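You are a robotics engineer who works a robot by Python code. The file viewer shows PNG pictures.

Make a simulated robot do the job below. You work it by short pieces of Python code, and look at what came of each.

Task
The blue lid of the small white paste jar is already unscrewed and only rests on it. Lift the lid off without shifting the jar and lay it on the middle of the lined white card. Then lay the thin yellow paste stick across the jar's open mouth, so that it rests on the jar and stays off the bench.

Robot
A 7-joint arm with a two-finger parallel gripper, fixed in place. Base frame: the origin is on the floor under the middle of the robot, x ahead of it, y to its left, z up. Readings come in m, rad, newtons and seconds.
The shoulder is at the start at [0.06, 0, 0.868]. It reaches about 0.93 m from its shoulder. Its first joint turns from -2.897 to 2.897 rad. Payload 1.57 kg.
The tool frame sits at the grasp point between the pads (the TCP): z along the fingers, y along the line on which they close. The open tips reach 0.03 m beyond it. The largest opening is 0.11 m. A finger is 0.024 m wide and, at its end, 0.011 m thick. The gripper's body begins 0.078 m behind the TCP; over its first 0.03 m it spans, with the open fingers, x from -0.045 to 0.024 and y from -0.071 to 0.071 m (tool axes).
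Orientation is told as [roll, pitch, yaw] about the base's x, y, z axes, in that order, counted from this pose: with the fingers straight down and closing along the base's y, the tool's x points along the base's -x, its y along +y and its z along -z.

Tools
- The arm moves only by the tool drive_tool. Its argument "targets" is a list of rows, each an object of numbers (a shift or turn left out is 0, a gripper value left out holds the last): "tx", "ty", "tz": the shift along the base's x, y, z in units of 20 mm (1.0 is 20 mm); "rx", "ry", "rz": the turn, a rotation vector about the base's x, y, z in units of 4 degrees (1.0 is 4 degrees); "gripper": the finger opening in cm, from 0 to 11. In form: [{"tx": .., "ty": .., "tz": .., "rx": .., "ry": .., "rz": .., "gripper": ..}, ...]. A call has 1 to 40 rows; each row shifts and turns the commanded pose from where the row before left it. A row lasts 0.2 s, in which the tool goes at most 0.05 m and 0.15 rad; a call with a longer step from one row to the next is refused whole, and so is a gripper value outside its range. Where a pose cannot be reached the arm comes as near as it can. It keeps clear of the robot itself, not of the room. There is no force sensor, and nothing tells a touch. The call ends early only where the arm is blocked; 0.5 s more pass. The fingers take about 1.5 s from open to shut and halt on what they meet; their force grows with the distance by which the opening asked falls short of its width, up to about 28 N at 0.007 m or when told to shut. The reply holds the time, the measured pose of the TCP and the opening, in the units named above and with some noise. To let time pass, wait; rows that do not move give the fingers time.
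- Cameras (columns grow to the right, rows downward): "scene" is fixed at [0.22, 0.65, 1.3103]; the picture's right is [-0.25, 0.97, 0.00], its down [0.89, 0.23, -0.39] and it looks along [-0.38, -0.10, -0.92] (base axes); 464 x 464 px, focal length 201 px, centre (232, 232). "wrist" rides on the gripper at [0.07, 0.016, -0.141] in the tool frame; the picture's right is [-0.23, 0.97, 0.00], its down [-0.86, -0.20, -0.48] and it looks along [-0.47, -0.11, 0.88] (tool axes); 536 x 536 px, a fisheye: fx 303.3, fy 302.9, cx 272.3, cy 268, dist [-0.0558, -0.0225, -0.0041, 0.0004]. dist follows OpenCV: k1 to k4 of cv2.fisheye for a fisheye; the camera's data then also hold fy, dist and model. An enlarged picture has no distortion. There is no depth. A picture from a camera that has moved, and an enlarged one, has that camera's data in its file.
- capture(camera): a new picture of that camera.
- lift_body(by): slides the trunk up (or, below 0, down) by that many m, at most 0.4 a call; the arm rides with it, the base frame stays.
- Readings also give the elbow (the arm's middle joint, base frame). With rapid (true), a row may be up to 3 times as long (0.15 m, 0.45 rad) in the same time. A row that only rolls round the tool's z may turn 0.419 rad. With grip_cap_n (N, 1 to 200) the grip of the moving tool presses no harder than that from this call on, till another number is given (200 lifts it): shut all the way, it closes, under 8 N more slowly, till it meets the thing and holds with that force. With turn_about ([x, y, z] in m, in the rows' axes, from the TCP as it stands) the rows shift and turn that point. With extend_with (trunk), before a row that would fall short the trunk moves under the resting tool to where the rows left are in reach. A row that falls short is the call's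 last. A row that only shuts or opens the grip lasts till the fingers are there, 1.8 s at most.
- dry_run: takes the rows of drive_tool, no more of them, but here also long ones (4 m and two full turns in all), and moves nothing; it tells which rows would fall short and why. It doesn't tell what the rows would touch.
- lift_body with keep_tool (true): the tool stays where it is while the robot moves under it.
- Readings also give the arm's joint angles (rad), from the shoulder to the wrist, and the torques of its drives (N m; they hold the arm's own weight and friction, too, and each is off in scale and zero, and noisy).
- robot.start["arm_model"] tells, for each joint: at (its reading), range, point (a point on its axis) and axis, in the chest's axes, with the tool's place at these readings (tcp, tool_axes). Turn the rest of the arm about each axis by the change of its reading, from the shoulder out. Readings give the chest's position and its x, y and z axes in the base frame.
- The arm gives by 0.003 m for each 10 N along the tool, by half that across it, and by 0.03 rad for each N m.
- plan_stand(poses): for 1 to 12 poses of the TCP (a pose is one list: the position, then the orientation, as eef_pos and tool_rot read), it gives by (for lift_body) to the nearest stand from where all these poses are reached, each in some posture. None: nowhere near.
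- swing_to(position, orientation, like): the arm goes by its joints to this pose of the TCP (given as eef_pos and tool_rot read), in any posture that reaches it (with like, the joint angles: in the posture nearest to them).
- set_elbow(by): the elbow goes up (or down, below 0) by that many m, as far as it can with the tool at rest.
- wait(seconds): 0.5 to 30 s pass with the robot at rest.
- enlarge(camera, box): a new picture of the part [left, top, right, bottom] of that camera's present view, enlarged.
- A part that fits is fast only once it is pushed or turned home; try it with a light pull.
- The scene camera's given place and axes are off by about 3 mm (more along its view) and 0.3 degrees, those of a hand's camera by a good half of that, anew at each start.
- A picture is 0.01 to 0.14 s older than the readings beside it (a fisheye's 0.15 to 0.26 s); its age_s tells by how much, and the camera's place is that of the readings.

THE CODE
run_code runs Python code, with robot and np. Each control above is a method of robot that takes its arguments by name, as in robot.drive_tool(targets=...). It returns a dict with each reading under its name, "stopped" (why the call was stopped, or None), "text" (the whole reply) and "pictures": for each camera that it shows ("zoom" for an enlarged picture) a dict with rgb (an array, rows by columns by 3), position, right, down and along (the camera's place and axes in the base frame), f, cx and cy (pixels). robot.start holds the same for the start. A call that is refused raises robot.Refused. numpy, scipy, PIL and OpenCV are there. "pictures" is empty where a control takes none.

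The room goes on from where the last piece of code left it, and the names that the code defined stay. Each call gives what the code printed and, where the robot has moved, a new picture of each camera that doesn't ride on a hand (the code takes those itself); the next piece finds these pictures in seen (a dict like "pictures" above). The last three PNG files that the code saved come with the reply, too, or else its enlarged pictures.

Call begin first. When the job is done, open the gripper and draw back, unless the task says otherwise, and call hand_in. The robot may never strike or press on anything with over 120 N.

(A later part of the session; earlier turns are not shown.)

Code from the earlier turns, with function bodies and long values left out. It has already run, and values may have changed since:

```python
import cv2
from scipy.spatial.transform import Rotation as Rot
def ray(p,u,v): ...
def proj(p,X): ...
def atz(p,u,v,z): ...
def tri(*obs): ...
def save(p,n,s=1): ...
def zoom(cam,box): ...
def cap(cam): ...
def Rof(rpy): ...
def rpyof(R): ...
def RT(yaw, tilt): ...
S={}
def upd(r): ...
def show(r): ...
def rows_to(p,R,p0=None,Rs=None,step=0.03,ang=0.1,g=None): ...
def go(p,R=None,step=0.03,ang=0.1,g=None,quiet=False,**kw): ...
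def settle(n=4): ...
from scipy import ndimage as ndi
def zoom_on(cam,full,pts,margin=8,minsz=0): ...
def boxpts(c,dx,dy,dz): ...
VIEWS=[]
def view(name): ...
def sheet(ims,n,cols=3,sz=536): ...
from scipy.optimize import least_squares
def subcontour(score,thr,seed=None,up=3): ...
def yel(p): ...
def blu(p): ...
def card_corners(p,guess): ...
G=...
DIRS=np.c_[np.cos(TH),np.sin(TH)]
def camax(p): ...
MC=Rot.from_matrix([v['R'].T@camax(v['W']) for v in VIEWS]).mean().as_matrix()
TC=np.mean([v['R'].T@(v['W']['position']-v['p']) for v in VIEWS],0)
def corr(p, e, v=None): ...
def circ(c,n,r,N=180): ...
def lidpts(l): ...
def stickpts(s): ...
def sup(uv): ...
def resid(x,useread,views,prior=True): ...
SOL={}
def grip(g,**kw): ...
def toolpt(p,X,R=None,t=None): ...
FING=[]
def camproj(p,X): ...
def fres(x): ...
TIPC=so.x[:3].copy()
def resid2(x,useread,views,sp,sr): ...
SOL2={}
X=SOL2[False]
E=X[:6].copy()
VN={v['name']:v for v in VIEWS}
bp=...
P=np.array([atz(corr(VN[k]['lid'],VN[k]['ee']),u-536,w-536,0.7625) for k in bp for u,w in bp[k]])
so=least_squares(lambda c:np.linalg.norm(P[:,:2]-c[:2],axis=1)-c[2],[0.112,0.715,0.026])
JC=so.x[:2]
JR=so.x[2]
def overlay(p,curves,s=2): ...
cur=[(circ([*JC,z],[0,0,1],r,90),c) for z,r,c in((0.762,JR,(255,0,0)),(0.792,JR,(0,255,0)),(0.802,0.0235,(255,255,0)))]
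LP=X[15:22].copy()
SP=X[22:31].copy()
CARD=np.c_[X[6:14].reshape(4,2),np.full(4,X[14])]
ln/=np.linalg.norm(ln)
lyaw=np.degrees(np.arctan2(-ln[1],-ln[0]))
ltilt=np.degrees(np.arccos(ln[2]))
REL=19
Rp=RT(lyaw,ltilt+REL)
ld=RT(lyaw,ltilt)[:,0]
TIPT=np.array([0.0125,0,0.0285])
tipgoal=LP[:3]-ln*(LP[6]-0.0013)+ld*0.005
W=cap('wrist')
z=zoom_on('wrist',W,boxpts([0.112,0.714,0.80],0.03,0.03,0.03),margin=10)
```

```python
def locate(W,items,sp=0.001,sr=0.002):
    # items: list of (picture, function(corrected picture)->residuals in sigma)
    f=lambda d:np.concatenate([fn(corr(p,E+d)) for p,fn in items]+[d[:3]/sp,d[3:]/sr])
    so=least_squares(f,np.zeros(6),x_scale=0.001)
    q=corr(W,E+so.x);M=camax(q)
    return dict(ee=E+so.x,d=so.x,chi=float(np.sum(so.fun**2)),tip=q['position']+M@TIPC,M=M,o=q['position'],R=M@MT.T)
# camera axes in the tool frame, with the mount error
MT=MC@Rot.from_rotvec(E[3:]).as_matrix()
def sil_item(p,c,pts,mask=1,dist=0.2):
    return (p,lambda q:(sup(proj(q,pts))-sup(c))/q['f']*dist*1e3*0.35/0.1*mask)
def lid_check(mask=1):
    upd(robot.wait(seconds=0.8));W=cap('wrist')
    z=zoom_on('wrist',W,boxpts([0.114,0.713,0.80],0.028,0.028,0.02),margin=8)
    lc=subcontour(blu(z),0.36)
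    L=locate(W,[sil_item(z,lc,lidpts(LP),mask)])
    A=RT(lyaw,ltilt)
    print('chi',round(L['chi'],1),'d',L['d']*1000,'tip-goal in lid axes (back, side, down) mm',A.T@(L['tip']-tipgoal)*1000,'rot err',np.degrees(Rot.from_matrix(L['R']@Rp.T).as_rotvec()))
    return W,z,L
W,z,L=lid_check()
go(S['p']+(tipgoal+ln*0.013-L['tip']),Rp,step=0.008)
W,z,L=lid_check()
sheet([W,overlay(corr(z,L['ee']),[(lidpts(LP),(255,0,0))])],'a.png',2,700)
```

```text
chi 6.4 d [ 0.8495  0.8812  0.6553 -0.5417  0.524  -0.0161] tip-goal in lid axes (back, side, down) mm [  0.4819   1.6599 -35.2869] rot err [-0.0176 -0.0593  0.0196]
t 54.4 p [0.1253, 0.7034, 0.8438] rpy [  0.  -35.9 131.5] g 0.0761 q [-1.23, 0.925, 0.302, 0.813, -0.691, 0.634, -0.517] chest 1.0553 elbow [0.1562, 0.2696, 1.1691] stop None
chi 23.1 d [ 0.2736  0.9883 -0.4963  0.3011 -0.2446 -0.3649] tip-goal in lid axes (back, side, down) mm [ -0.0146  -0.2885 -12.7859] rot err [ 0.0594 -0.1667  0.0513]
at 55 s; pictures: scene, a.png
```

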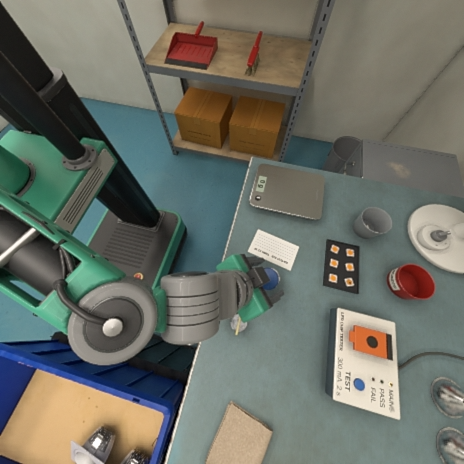

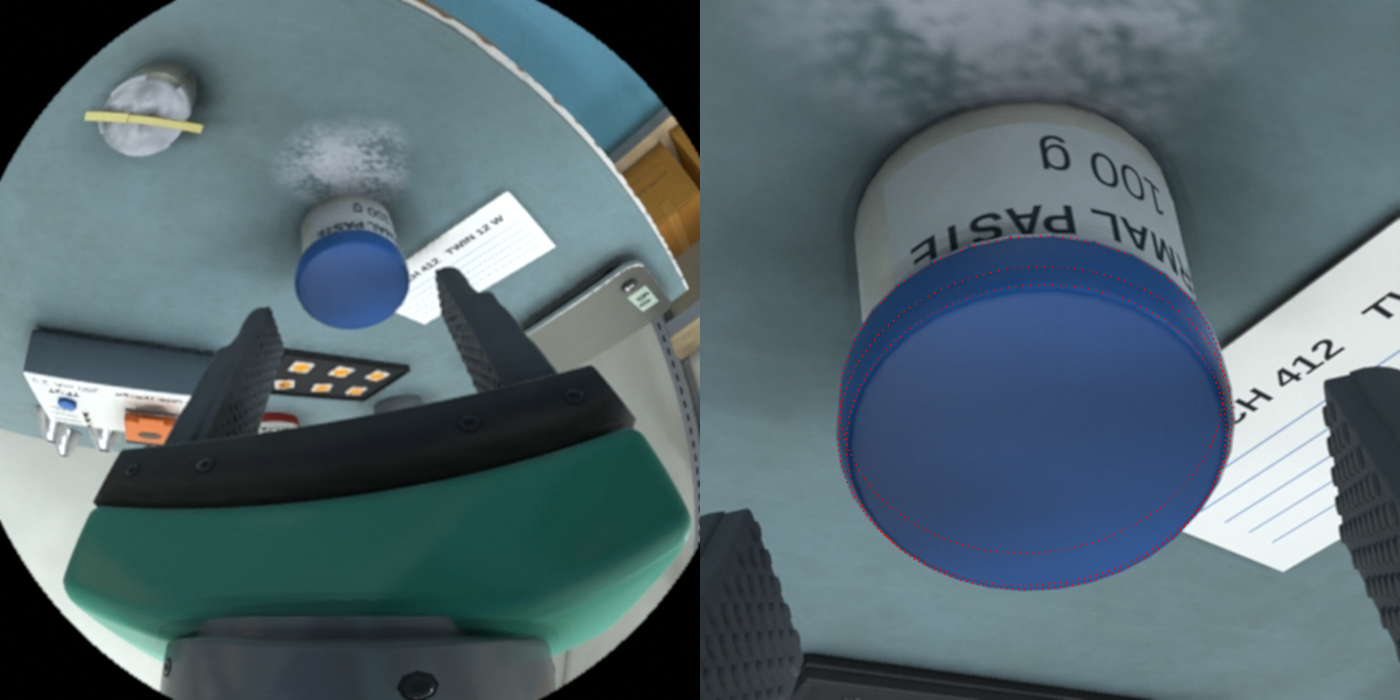

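```python
def nudge(d,step=0.005,**kw):
    return go(S['p']+np.array(d),S['R'],step=step,**kw)
nudge(tipgoal-L['tip'])
W,z,L=lid_check()
JZ0=zoom_on('wrist',W,boxpts([*JC,0.785],0.04,0.04,0.02),margin=8)
sheet([W,overlay(corr(z,L['ee']),[(lidpts(LP),(255,0,0))])],'a.png',2,700)
```

```text
t 56.3 p [0.1211, 0.7065, 0.8317] rpy [  0.  -35.9 131.5] g 0.0761 q [-1.237, 0.955, 0.302, 0.796, -0.679, 0.623, -0.522] chest 1.0553 elbow [0.1538, 0.2713, 1.1604] stop None
chi 39.5 d [ 1.7682  0.0391 -0.3544  1.6596  0.5467 -0.4054] tip-goal in lid axes (back, side, down) mm [-0.5814  0.3474  0.1546] rot err [ 0.0441 -0.1449  0.0396]
at 57 s; pictures: scene, a.png
```

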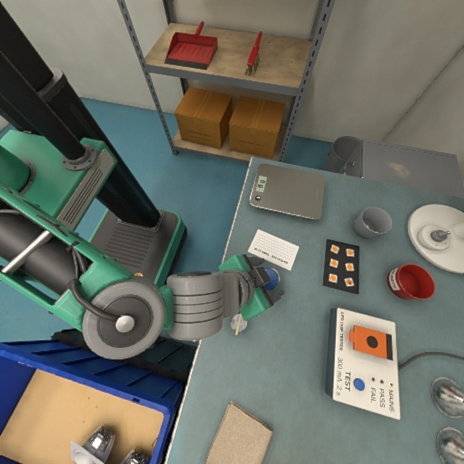

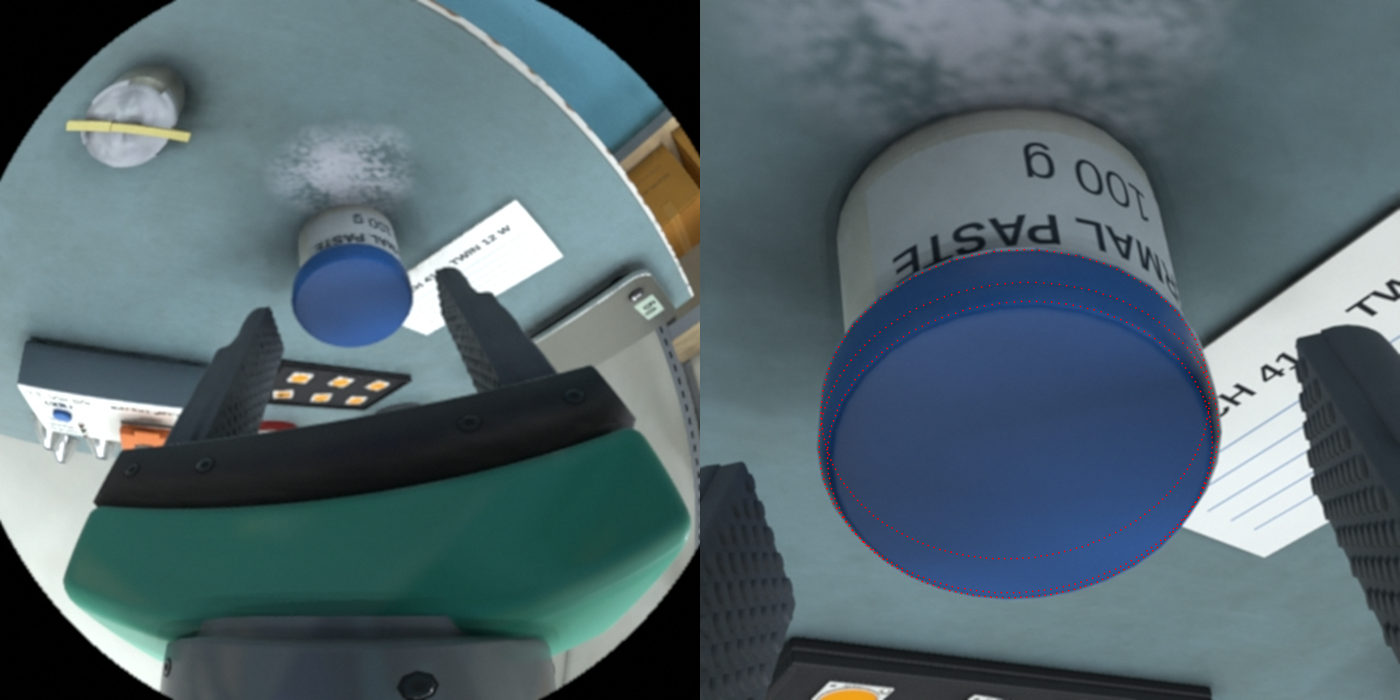

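```python
r=grip(6.0,grip_cap_n=7);show(r)
W=cap('wrist');z=zoom('wrist',[205,150,345,290])
sheet([W,z],'a.png',2,800)
```

```text
t 59.2 p [0.1213, 0.7067, 0.8318] rpy [  0.6 -36.1 130.7] g 0.0609 q [-1.236, 0.958, 0.3, 0.794, -0.686, 0.621, -0.508] chest 1.0553 elbow [0.1531, 0.2715, 1.1559] stop None
at 59 s; pictures: scene, a.png
```

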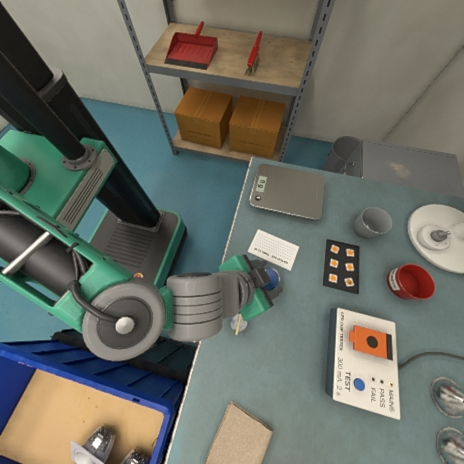

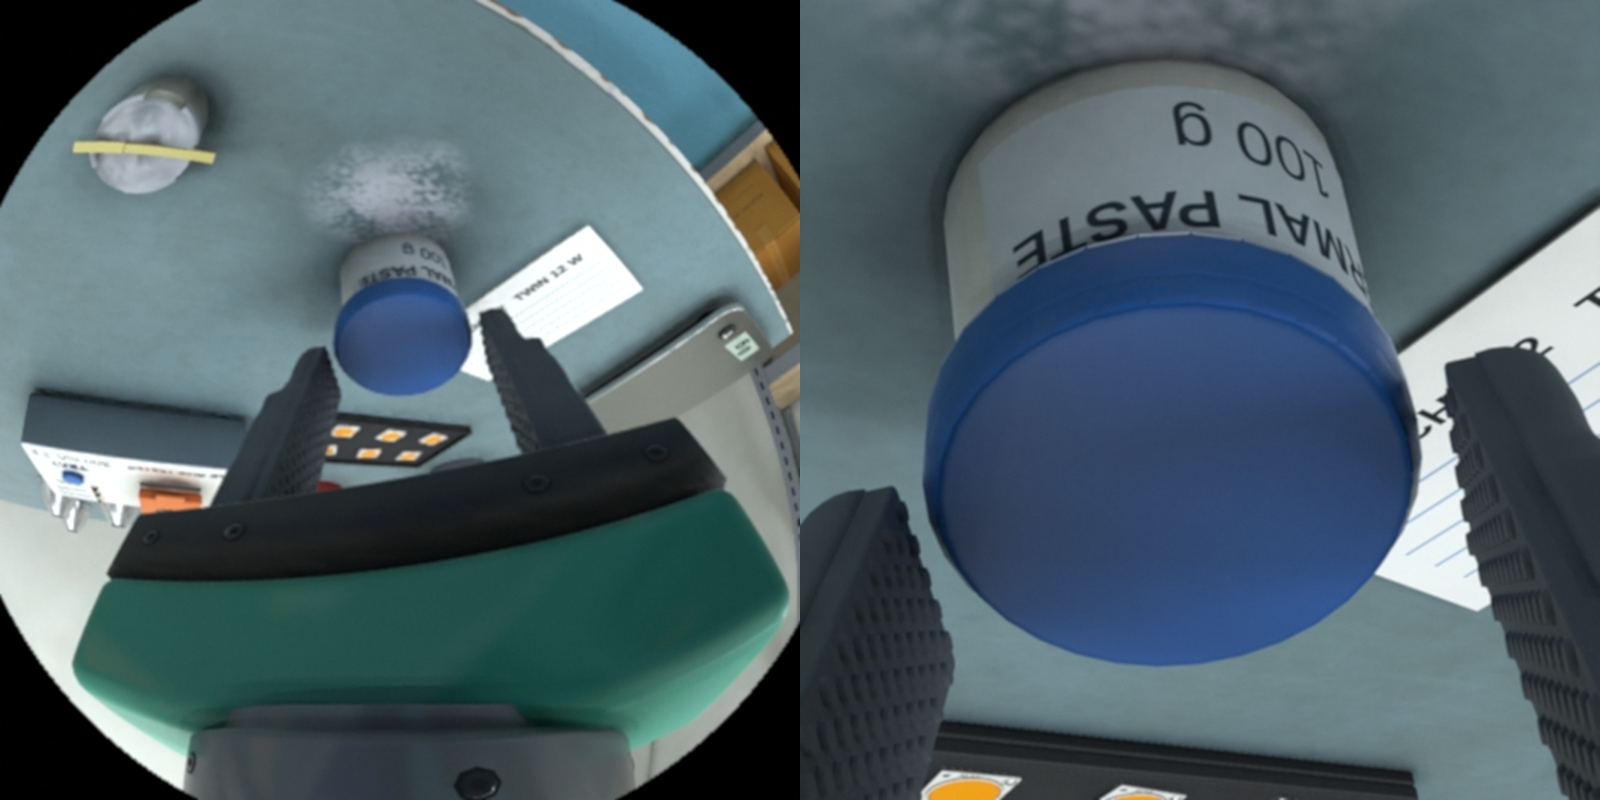

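```python
W,z,L=lid_check()
off=RT(lyaw,ltilt).T@(L['tip']-tipgoal)
if abs(off[1])<0.0008 and abs(off[2])<0.001:
    r=grip(0,grip_cap_n=7);r=upd(robot.wait(seconds=1.0));show(r)
    W=cap('wrist');z=zoom('wrist',[205,150,345,290])
    sheet([W,z],'a.png',2,800)
```

```text
chi 28.3 d [-0.2288 -0.5109  0.0603  1.7863 -0.8911 -0.626 ] tip-goal in lid axes (back, side, down) mm [-0.4033  0.2399  0.5162] rot err [-0.2199  0.3239 -0.1105]
t 62.8 p [0.1223, 0.7077, 0.832] rpy [  0.7 -36.1 131.1] g 0.0531 q [-1.234, 0.967, 0.293, 0.787, -0.693, 0.628, -0.508] chest 1.0553 elbow [0.1575, 0.2726, 1.153] stop None
at 63 s; pictures: scene, a.png
```

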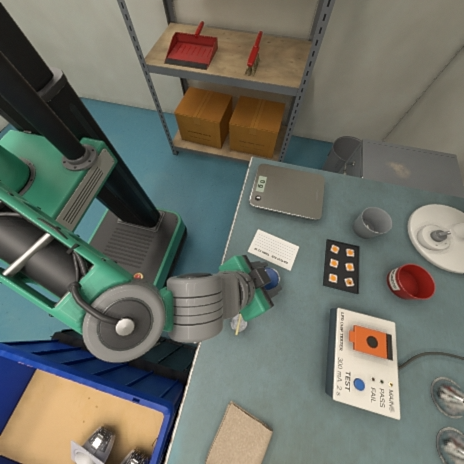

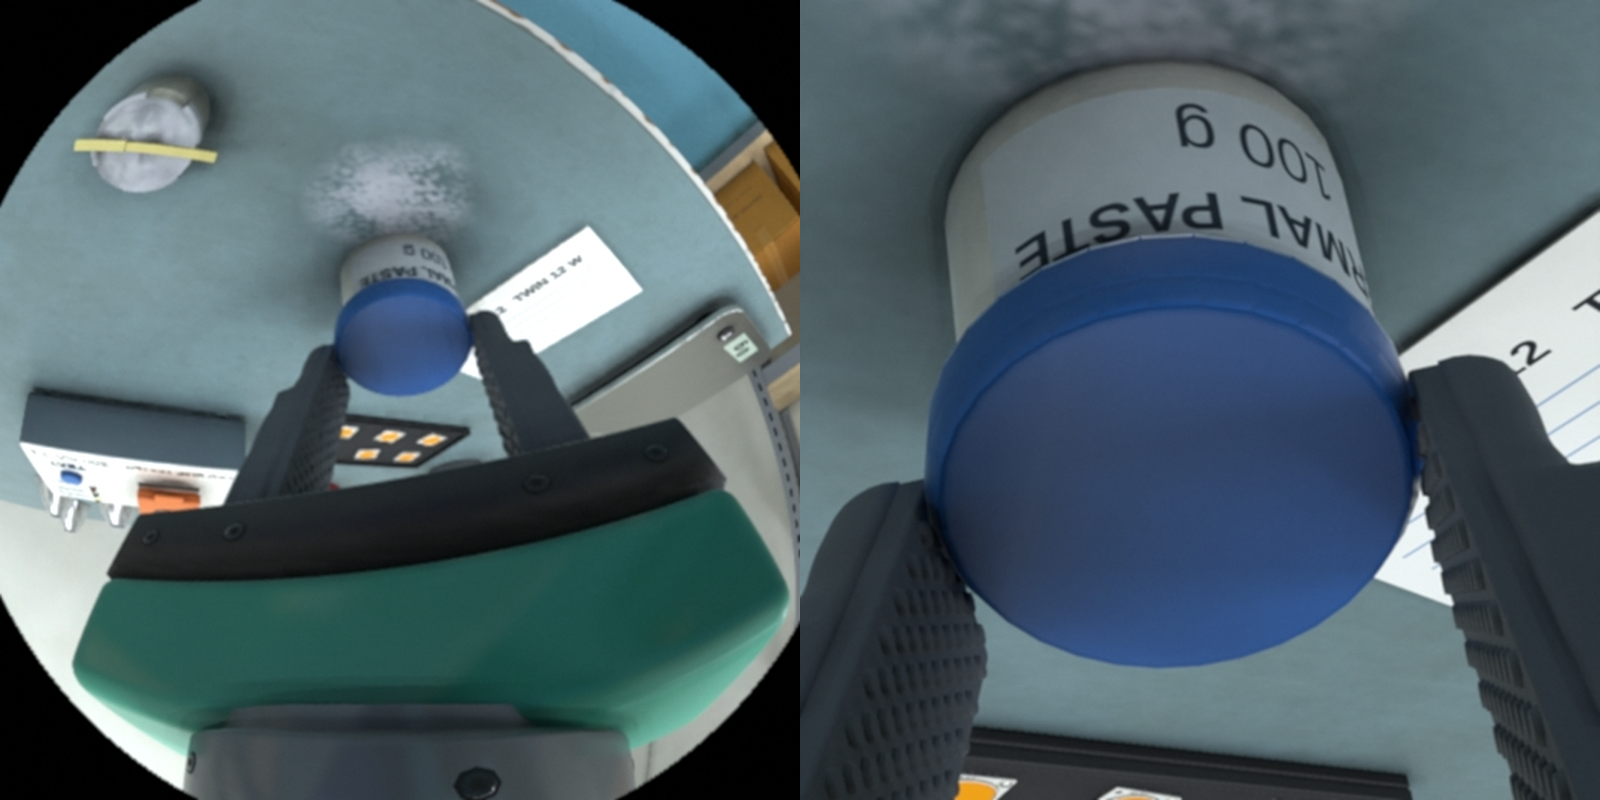

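```python
zg=z
up=(ln+np.array([0,0,1.]));up/=np.linalg.norm(up)
nudge(up*0.008,step=0.002)
upd(robot.wait(seconds=0.5));z1=zoom('wrist',[205,150,345,290])
nudge(up*0.03,step=0.005)
upd(robot.wait(seconds=0.8));W=cap('wrist');z2=zoom('wrist',[195,125,355,285])
sheet([z1,z2],'a.png',2,800)
```

```text
t 63.9 p [0.1233, 0.706, 0.839] rpy [  0.7 -36.1 131. ] g 0.0531 q [-1.232, 0.948, 0.295, 0.799, -0.696, 0.634, -0.504] chest 1.0553 elbow [0.1561, 0.2716, 1.1636] stop None
t 66.0 p [0.1268, 0.7027, 0.8682] rpy [  0.6 -36.1 131.1] g 0.0531 q [-1.223, 0.897, 0.286, 0.82, -0.723, 0.667, -0.476] chest 1.0553 elbow [0.1557, 0.2632, 1.1793] stop None
at 67 s; pictures: scene, a.png
```

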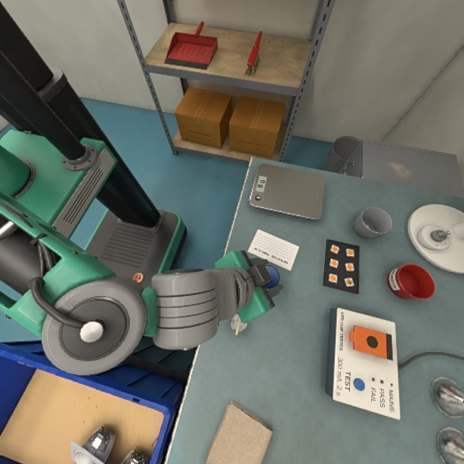

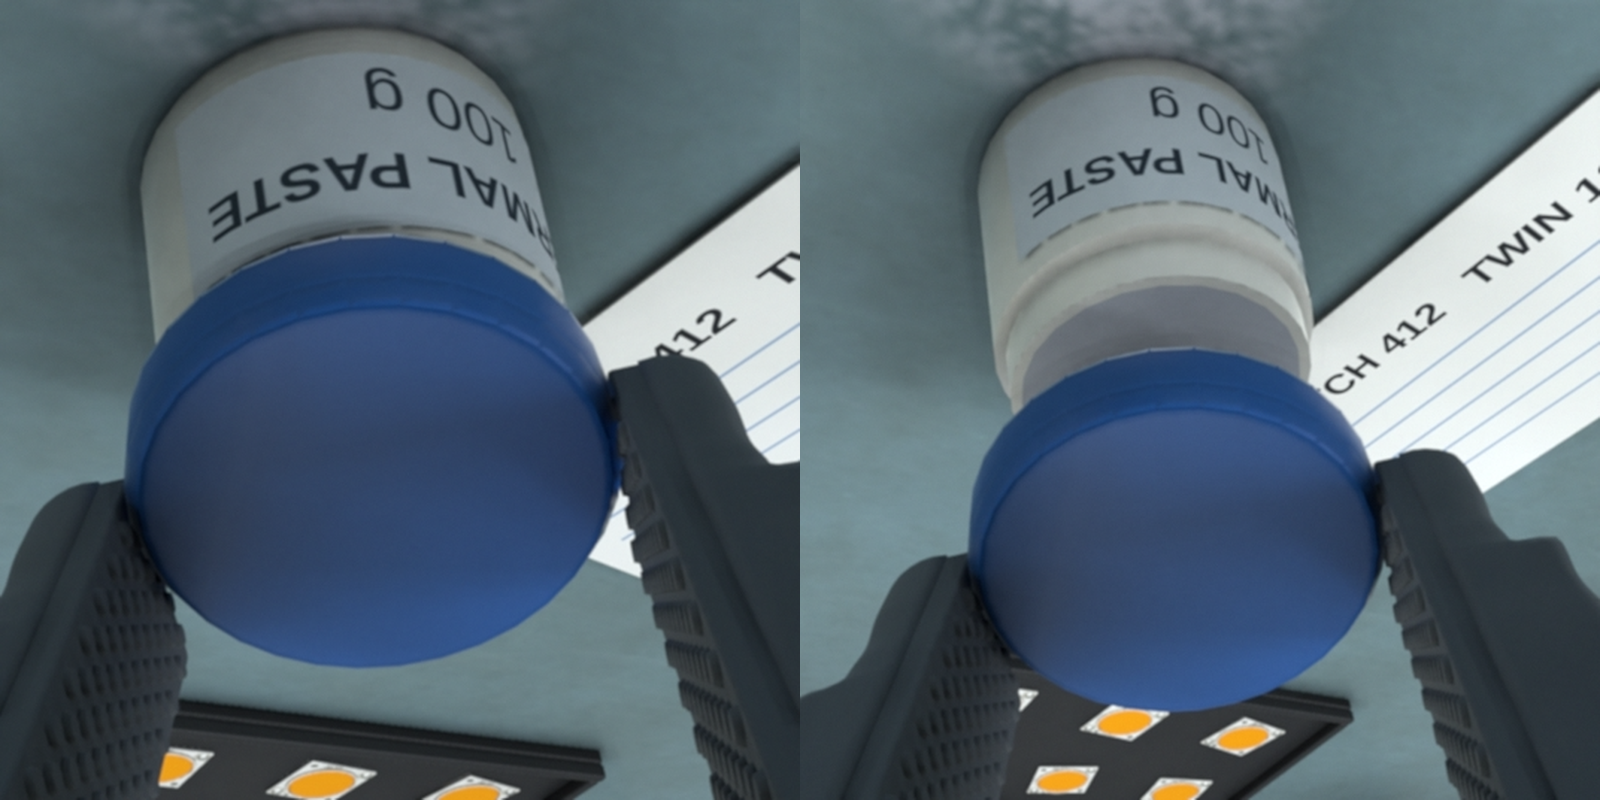

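```python
Mc=L['M'];LIDC=Mc.T@(LP[:3]-L['o']);LIDN=Mc.T@ln   # lid top centre and normal in camera axes
TT=TC+MC@E[:3]
lid_t=TT+MT@LIDC;n_t=MT@LIDN;print(lid_t,n_t)
CC=CARD.mean(0);print(CC)
Rq=RT(93,REL);n0=Rq@n_t
ax=np.cross(n0,[0,0,1]);Rq=Rot.from_rotvec(ax).as_matrix()@Rq;print(np.degrees(rpyof(Rq)),Rq@n_t)
pq=CC+[0,0,LP[6]]-Rq@lid_t;print(pq)
rows=rows_to(pq+[0,0,0.075],Rq)+rows_to(pq,Rq,p0=pq+[0,0,0.075],Rs=Rq)
print(robot.dry_run(targets=rows)['text'])
go(pq+[0,0,0.075],Rq,step=0.012,ang=0.07)
go(pq+[0,0,0.035],Rq,step=0.01)
upd(robot.wait(seconds=0.8));W=cap('wrist')
z=zoom_on('wrist',W,CARD,margin=8)
sheet([W,overlay(corr(z,E),[(CARD,(255,0,0))],1)],'a.png',2,800)
```

```text
[ 0.0065 -0.0002  0.0214] [-0.3264  0.0059 -0.9452]
[0.0184 0.7196 0.762 ]
[  0.3587 -19.0487  92.8831] [-0.  0.  1.]
[0.0183 0.7188 0.7938]
every row is in reach
t 69.4 p [0.0181, 0.7175, 0.8691] rpy [  0.1 -19.2  92.9] g 0.0531 q [-1.63, 0.885, 0.239, 0.791, 0.003, 0.892, 0.007] chest 1.0553 elbow [0.0434, 0.2772, 1.1886] stop None
t 70.8 p [0.0168, 0.7192, 0.8293] rpy [ -0.1 -19.1  93. ] g 0.0531 q [-1.632, 0.939, 0.257, 0.778, 0.003, 0.831, 0.005] chest 1.0553 elbow [0.0441, 0.2846, 1.1733] stop None
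at 72 s; pictures: scene, a.png
```

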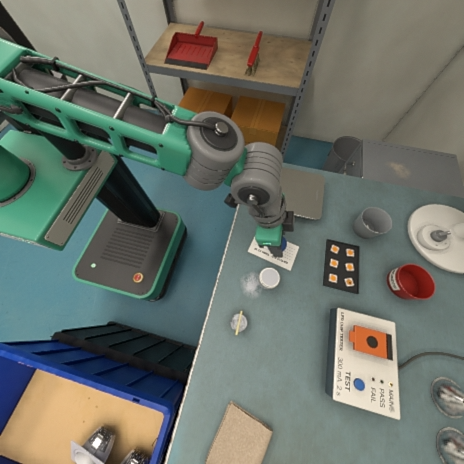

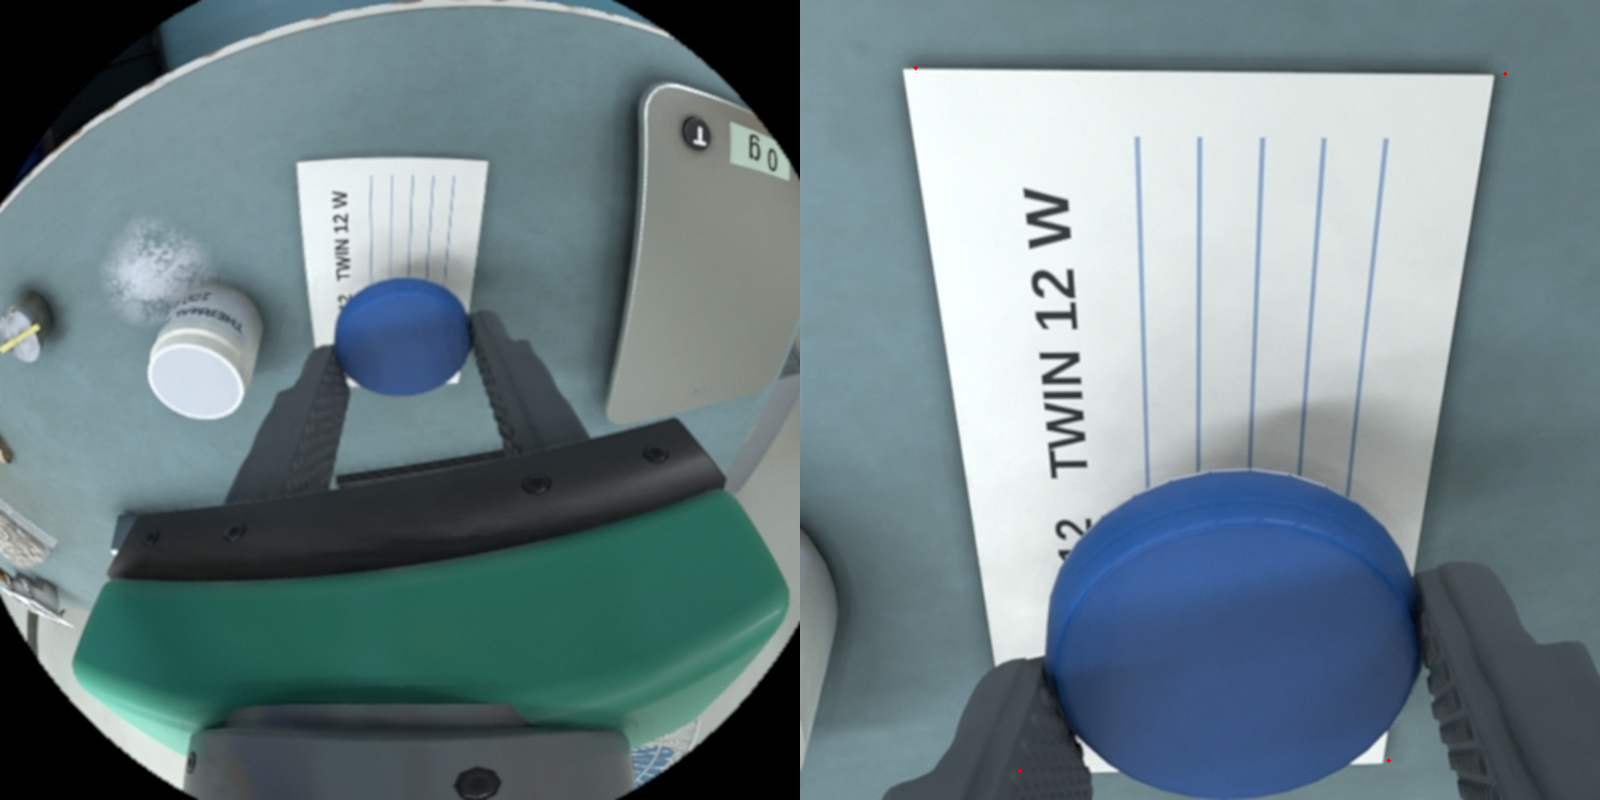

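```python
def card_item(z,rng=14):
    q=corr(z,E);uv=proj(q,CARD);a3=z['rgb'].astype(np.float32)
    g=cv2.GaussianBlur(a3[...,0],(0,0),0.8);gg=cv2.GaussianBlur(a3[...,1],(0,0),0.8);gb=cv2.GaussianBlur(a3[...,2],(0,0),0.8);obs=[]
    for i in range(4):
        a,b=uv[i],uv[(i+1)%4];t=(b-a)/np.linalg.norm(b-a);n=np.array([-t[1],t[0]])
        if (uv.mean(0)-a)@n<0:n=-n
        P=[]
        for s in np.linspace(.04,.96,50):
            c=a+(b-a)*s;ds=np.arange(-rng,rng+.01,.1);pts=c[None]+ds[:,None]*n
            if pts.min()<2 or pts.max()>533: continue
            sm=lambda im:ndi.map_coordinates(im,[pts[:,1]-.5,pts[:,0]-.5],order=1)
            val=sm(g)
            if val[-1]<150 or val[0]>145 or sm(gg)[0]-val[0]<10 or sm(gb)[0]-sm(gg)[0]>18: continue
            k=np.argmax(val>(val[-1]+val[0])/2);P.append(pts[k])
        if len(P)>3:
            P=np.array(P);dd=(P-a)@n;ss=(P-a)@t
            for it in range(3):
                co=np.polyfit(ss,dd,1);rr=dd-np.polyval(co,ss);keep=abs(rr)<max(0.6,2*np.median(abs(rr)));P,dd,ss=P[keep],dd[keep],ss[keep]
            obs.append((i,P))
    def fn(q):
        uv=proj(q,CARD);o=[]
        for i,P in obs:
            a,b=uv[i],uv[(i+1)%4];t=(b-a)/np.linalg.norm(b-a);o.append((P-a)@np.array([-t[1],t[0]])/q['f']*200/0.1*0.25)
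        return np.concatenate(o)
    print('edge points',[(i,len(P)) for i,P in obs])
    return (z,fn)
def place_check():
    upd(robot.wait(seconds=0.8));W=cap('wrist');z=zoom_on('wrist',W,CARD,margin=10)
    L=locate(W,[card_item(z)])
    n=L['M']@LIDN;b=L['o']+L['M']@LIDC-n*LP[6]
    print('chi',round(L['chi'],1),'d',L['d']*1000,'lid bottom - card middle mm',(b-CC)*1000,'n',n,'tip z',L['tip'][2])
    return W,z,L,b,n
W,z,L,b,n=place_check()
Rn=Rot.from_rotvec(np.cross(n,[0,0,1])).as_matrix()@S['R']
go(S['p']+(CC+[0,0,0.006]-b),Rn,step=0.006)
W,z,L,b,n=place_check()
sheet([W,overlay(corr(z,L['ee']),[(CARD,(255,0,0))],1)],'a.png',2,800)
```

```text
edge points [(0, 34), (2, 43), (3, 50)]
chi 2.7 d [ 1.3327 -0.4562  0.4791  0.2275  0.722   0.694 ] lid bottom - card middle mm [-2.7545  0.8062 35.6713] n [-0.0042 -0.004   1.    ] tip z 0.7983941940877001
t 73.7 p [0.0204, 0.7182, 0.7996] rpy [  0.5 -18.6  92.8] g 0.0531 q [-1.623, 0.988, 0.265, 0.761, -0.01, 0.803, 0.009] chest 1.0553 elbow [0.0459, 0.2869, 1.1557] stop None
edge points [(0, 29), (1, 45), (2, 33), (3, 50)]
chi 3.5 d [ 1.4357 -0.2264 -0.1832 -0.4515 -0.09    1.5577] lid bottom - card middle mm [ 0.3302 -0.983   5.3889] n [0.0025 0.0078 1.    ] tip z 0.7681658398496738
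at 74 s; pictures: scene, a.png
```

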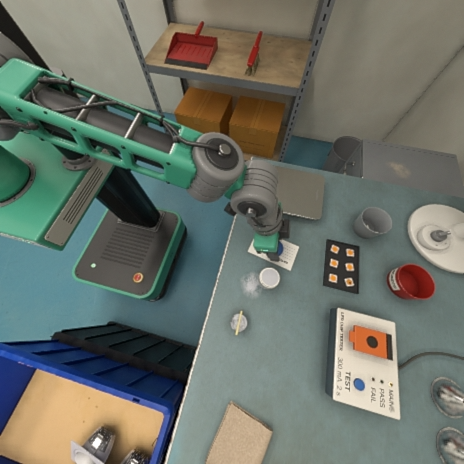

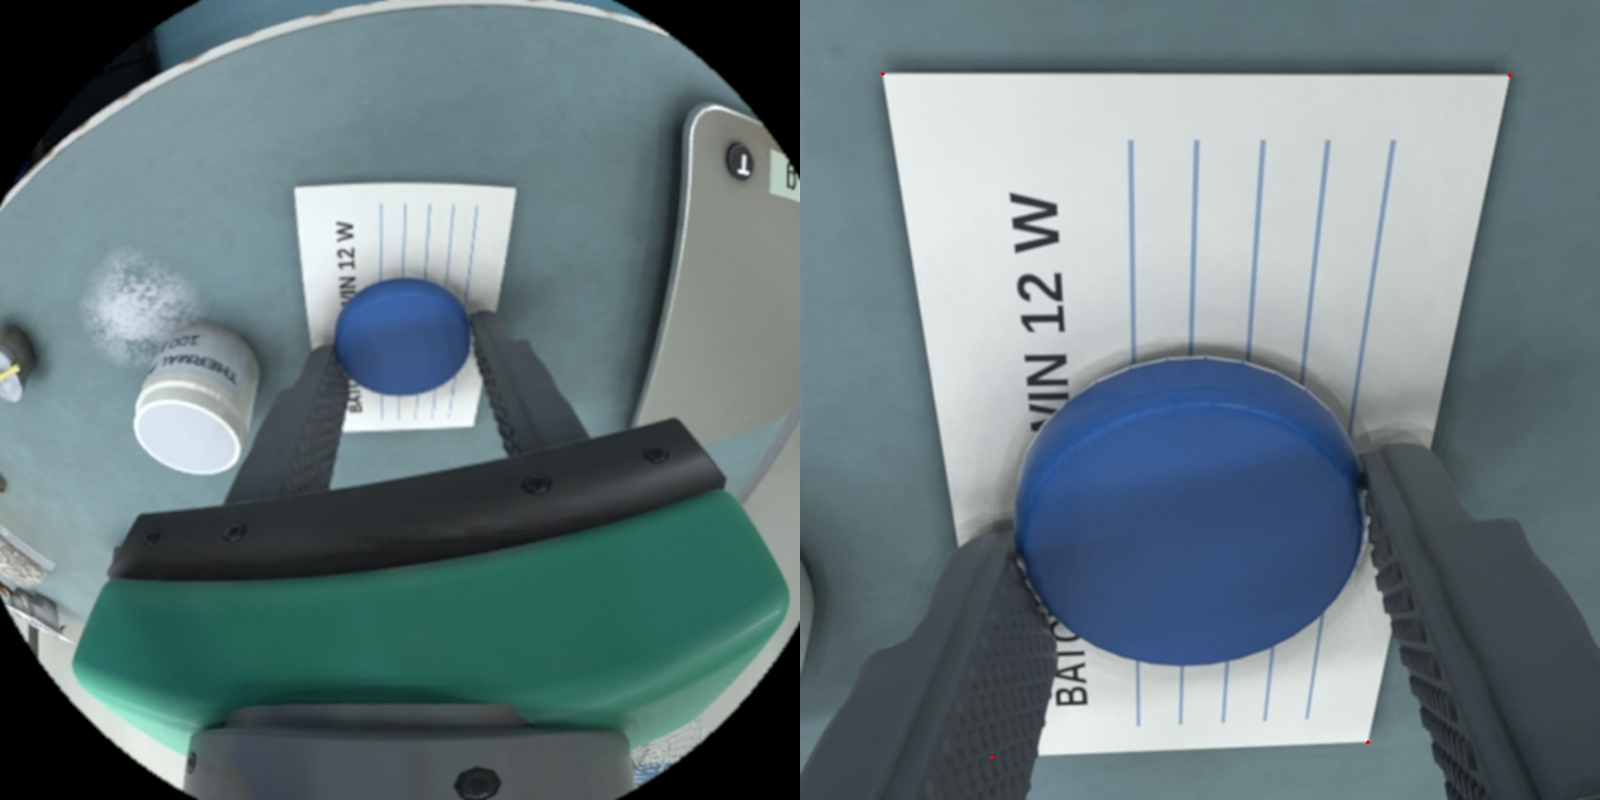

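```python
nudge(CC+[0,0,0.0008]-b,step=0.0015)
W,z,L,b,n=place_check()
z2=zoom('wrist',[205,160,345,300])
sheet([z,z2],'a.png',2,800)
```

```text
t 75.5 p [0.0188, 0.7196, 0.7949] rpy [  0.5 -18.6  92.8] g 0.0531 q [-1.625, 1.004, 0.262, 0.75, -0.007, 0.799, 0.01] chest 1.0553 elbow [0.043, 0.2945, 1.1518] stop None
edge points [(0, 29), (1, 44), (2, 32), (3, 50)]
chi 3.1 d [0.0093 0.0071 1.5738 0.7655 0.0377 0.3512] lid bottom - card middle mm [-0.6521 -0.3834  0.6068] n [-0.0014  0.0085  1.    ] tip z 0.763386770001216
at 76 s; pictures: scene, a.png
```

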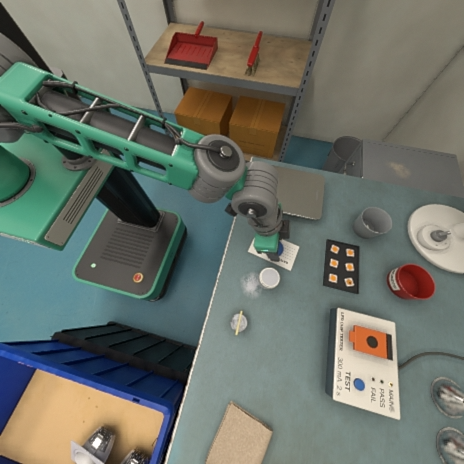

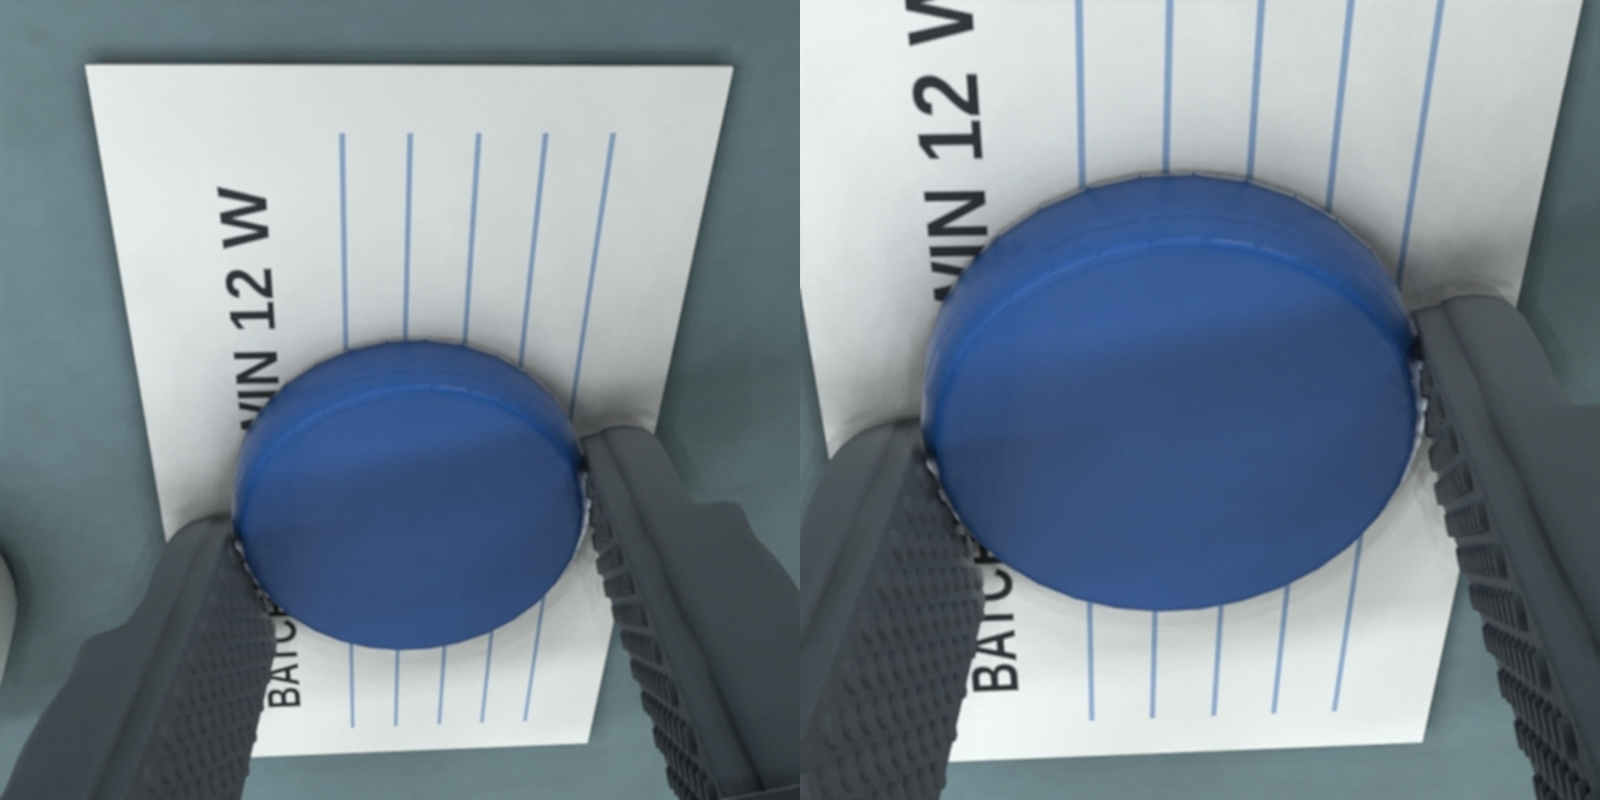

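```python
r=grip(6.3);show(r)
z3=zoom('wrist',[205,160,345,300])
nudge([0,-0.003,0.02],step=0.004)
nudge([0,-0.015,0.06],step=0.015)
upd(robot.wait(seconds=0.8));W=cap('wrist');z=zoom_on('wrist',W,CARD,margin=10)
sheet([z3,z],'a.png',2,800)
JV=[]
def jview(name):
    upd(robot.wait(seconds=1));W=cap('wrist')
    v=dict(name=name,W=W,p=S['p'].copy(),R=S['R'].copy())
    v['jar']=zoom_on('wrist',W,boxpts([*JC,0.785],0.024,0.024,0.021),margin=3)
    v['card']=zoom_on('wrist',W,CARD,margin=10)
    v['stick']=zoom_on('wrist',W,boxpts([0.2295,0.668,0.778],0.027,0.016,0.010),margin=4)
    JV.append(v);return v
go([0.125,0.725,0.875],RT(88,20),g=11);v1=jview('a')
go([0.135,0.675,0.845],RT(88,45));v2=jview('b')
sheet([v1['jar'],v2['jar']],'b.png',2,800)
```

```text
t 77.9 p [0.0189, 0.7197, 0.7949] rpy [  0.3 -18.6  92.8] g 0.0629 q [-1.625, 1.004, 0.262, 0.75, -0.005, 0.801, 0.009] chest 1.0553 elbow [0.043, 0.2945, 1.1518] stop None
t 79.5 p [0.0211, 0.7156, 0.815] rpy [  0.3 -18.7  92.8] g 0.063 q [-1.623, 0.948, 0.269, 0.785, -0.007, 0.815, 0.009] chest 1.0553 elbow [0.0432, 0.2865, 1.1685] stop None
t 80.8 p [0.0204, 0.701, 0.8746] rpy [  0.3 -18.7  92.8] g 0.063 q [-1.625, 0.791, 0.278, 0.88, -0.007, 0.866, 0.009] chest 1.0553 elbow [0.0453, 0.268, 1.2075] stop None
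t 83.1 p [0.1232, 0.7259, 0.8748] rpy [  0.1 -20.1  88.3] g 0.11 q [-1.47, 0.913, 0.218, 0.756, -0.042, 0.904, -0.035] chest 1.0553 elbow [0.0864, 0.2792, 1.1819] stop None
t 85.6 p [0.1365, 0.6732, 0.8464] rpy [  0.2 -44.9  87.8] g 0.11 q [-1.417, 0.407, 0.59, 1.337, -0.086, 0.028, -0.079] chest 1.0489 elbow [0.0933, 0.2109, 1.2469] stop None
at 87 s; pictures: scene, a.png, b.png
```

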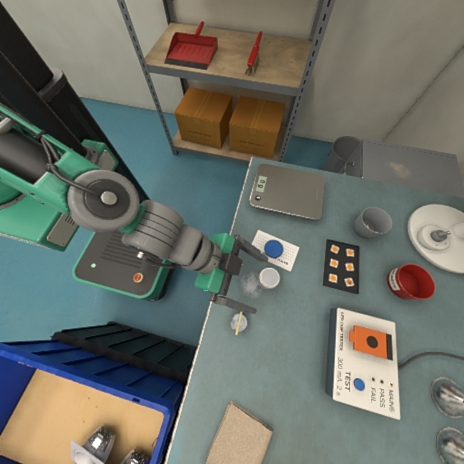

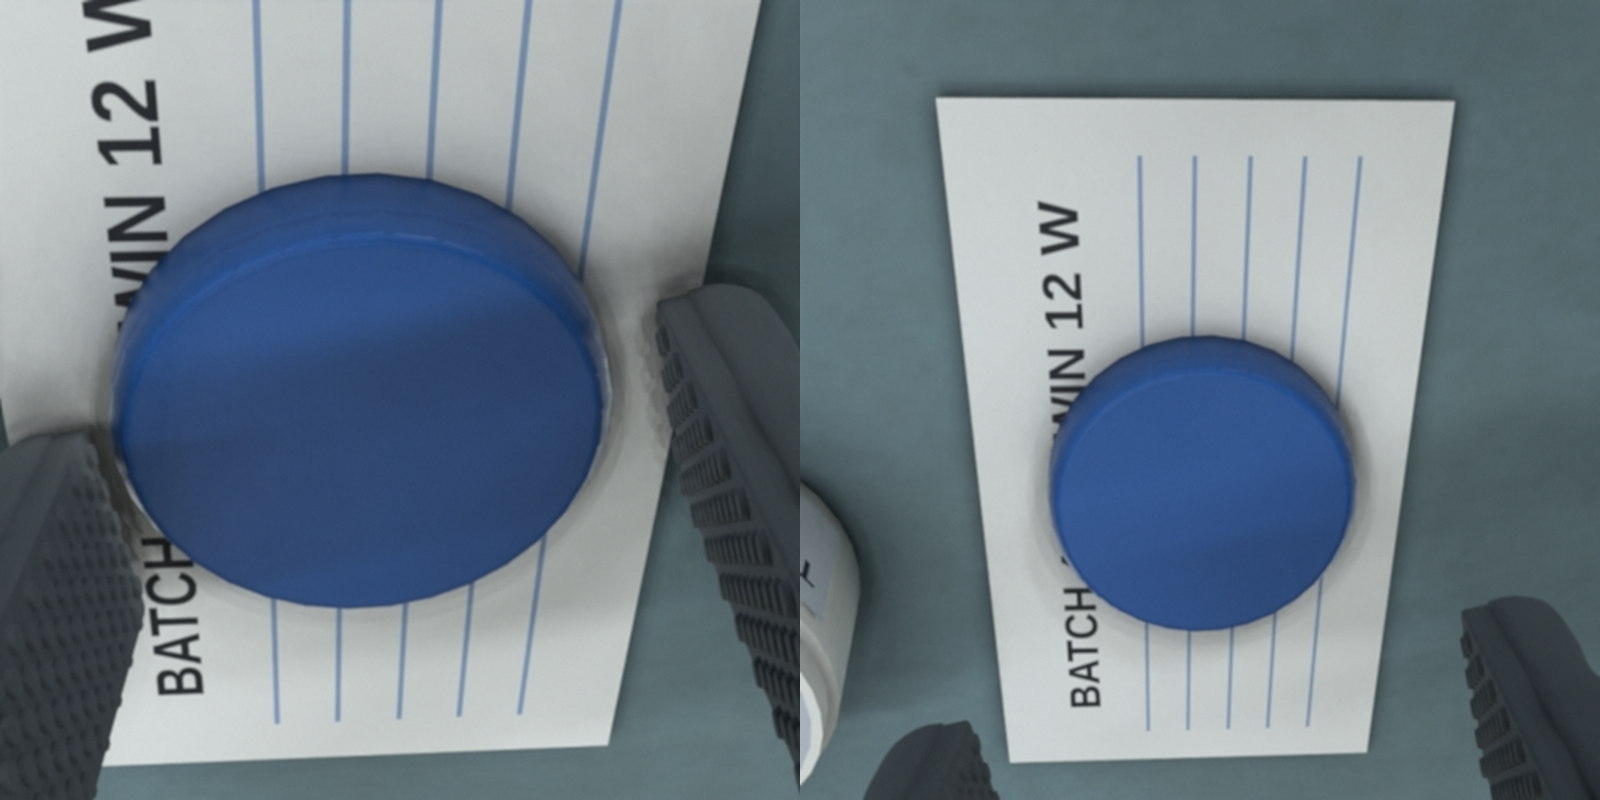

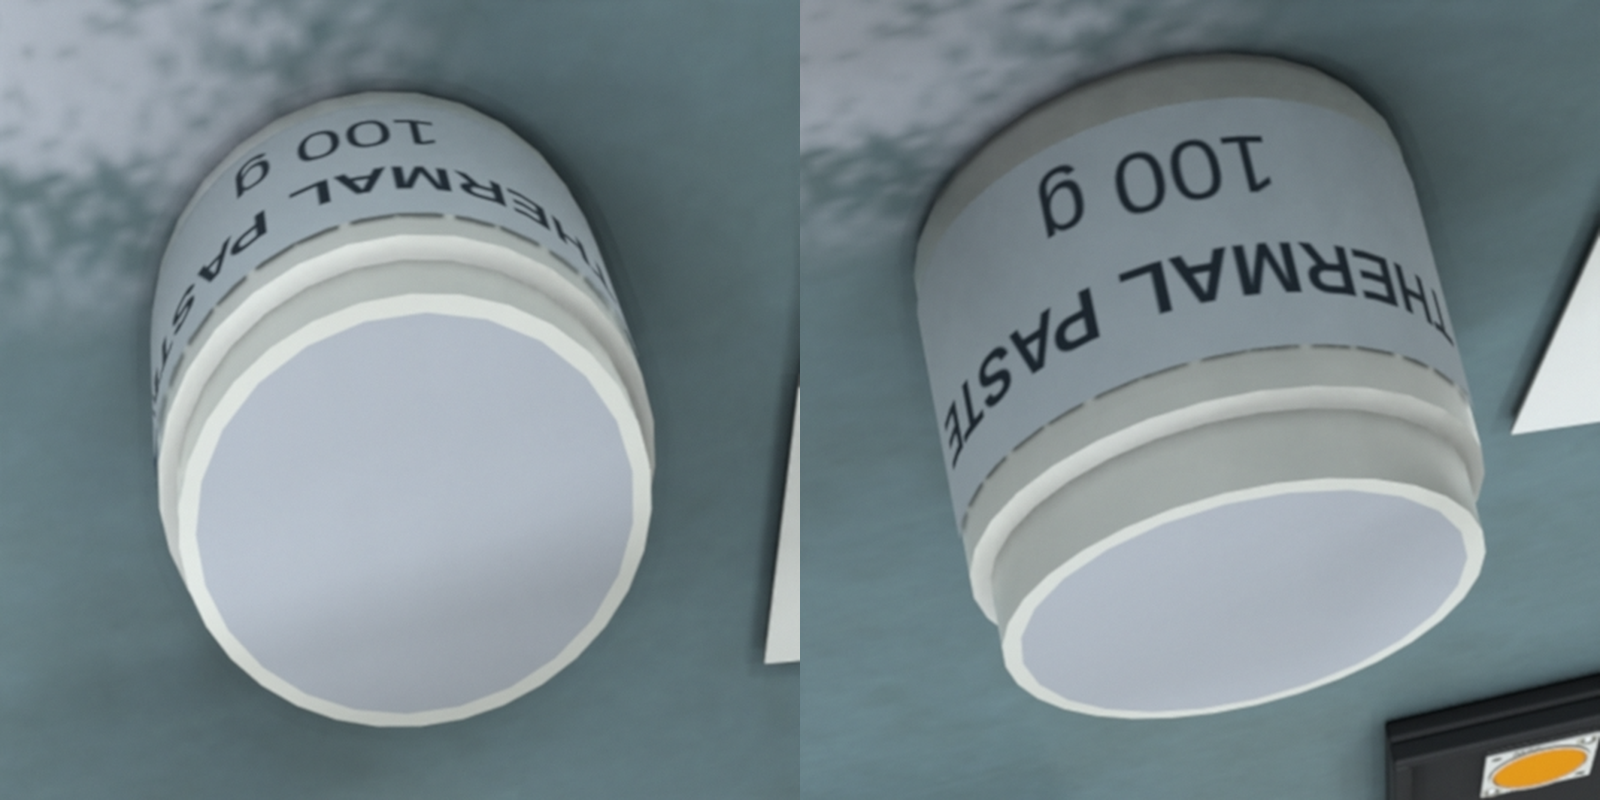

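```python
def rim_points(z,q,c,r_in,r_out):
    # along radial lines: the bright rim's inner and outer edges
    a=cv2.GaussianBlur(z['rgb'].astype(np.float32),(0,0),0.8);g=a[...,0]+a[...,1]-1.0*a[...,2]
    I=[];O=[]
    for t in np.linspace(0,2*np.pi,72,endpoint=False):
        rr=np.arange(r_in-0.0035,r_out+0.0035,0.00002);P=np.c_[c[0]+rr*np.cos(t),c[1]+rr*np.sin(t),np.full(len(rr),c[2])]
        uv=proj(q,P)
        if uv.min()<2 or uv.max()>533: continue
        val=ndi.map_coordinates(g,[uv[:,1]-.5,uv[:,0]-.5],order=1);d=ndi.gaussian_filter1d(val,5,order=1)
        k=np.argmax(d[:300]);k2=k+30+np.argmin(d[k+30:k+130])
        if val[k:k2].max()<170 or val[max(k-40,0)]<110: continue
        I.append(uv[k]);O.append(uv[k2])
    return np.array(I),np.array(O)
for v in JV:
    v['sc']=subcontour(yel(v['stick']),28)
    v['L']=locate(v['W'],[card_item(v['card']),sil_item(v['stick'],v['sc'],stickpts(SP))]);print(v['L']['chi'],v['L']['d']*1000)
q1,q2=[corr(v['jar'],v['L']['ee']) for v in JV]
JM,_=tri((q1,415/800*536,511/800*536),(q2,(1243-800)/800*536,598/800*536));print(JM,_)
for v,q in zip(JV,(q1,q2)): v['I'],v['O']=rim_points(v['jar'],q,JM,0.0215,0.0233)
def onplane(q,uv,z):
    d=np.c_[(uv[:,0]-q['cx'])/q['f'],(uv[:,1]-q['cy'])/q['f'],np.ones(len(uv))]@camax(q).T
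    return q['position']+d*((z-q['position'][2])/d[:,2])[:,None]
def jr(x):
    o=[]
    for v,q in zip(JV,(q1,q2)):
        o.append(np.linalg.norm(onplane(q,v['I'],x[2])[:,:2]-x[:2],axis=1)-x[3]);o.append(np.linalg.norm(onplane(q,v['O'],x[2])[:,:2]-x[:2],axis=1)-x[4])
    return np.concatenate(o)*1000
so=least_squares(jr,np.r_[JM,0.0215,0.0233],loss='soft_l1',f_scale=0.1,x_scale=0.001);print(so.x,np.median(abs(so.fun)));JM=so.x[:3];RI,RO=so.x[3:]
sheet([overlay(q,[(circ(JM,[0,0,1],r,60),(255,0,0)) for r in(RI,RO)]) for q in(q1,q2)],'a.png',2,800)
go([0.20,0.66,0.86],RT(85,55))
go([0.225,0.675,0.825],RT(85,60));v3=jview('c')
save(v3['stick'],'b.png',2)
```

```text
edge points [(0, 49), (1, 50), (2, 50), (3, 49)]
73.509708931391 [ 2.4784  1.0671 -0.7536  6.1652 -1.7217 -4.7401]
edge points [(0, 37), (1, 49), (2, 50), (3, 47)]
46.95446179752608 [ 1.268   2.1679 -1.2369  3.7564 -0.361  -1.8737]
[0.1069 0.7167 0.8037] [0.0, 0.0]
[0.1073 0.7183 0.8042 0.0215 0.0234] 0.06501470298613324
t 87.7 p [0.1992, 0.6575, 0.8584] rpy [ -0.1 -55.1  85.1] g 0.11 q [-1.285, 0.358, 0.66, 1.417, -0.169, -0.241, -0.155] chest 1.0563 elbow [0.1167, 0.201, 1.2557] stop None
t 88.7 p [0.225, 0.678, 0.8265] rpy [  0.  -60.   85.1] g 0.11 q [-1.229, 0.515, 0.675, 1.293, -0.237, -0.365, -0.216] chest 1.0563 elbow [0.1389, 0.2198, 1.2158] stop None
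at 90 s; pictures: scene, a.png, b.png
```

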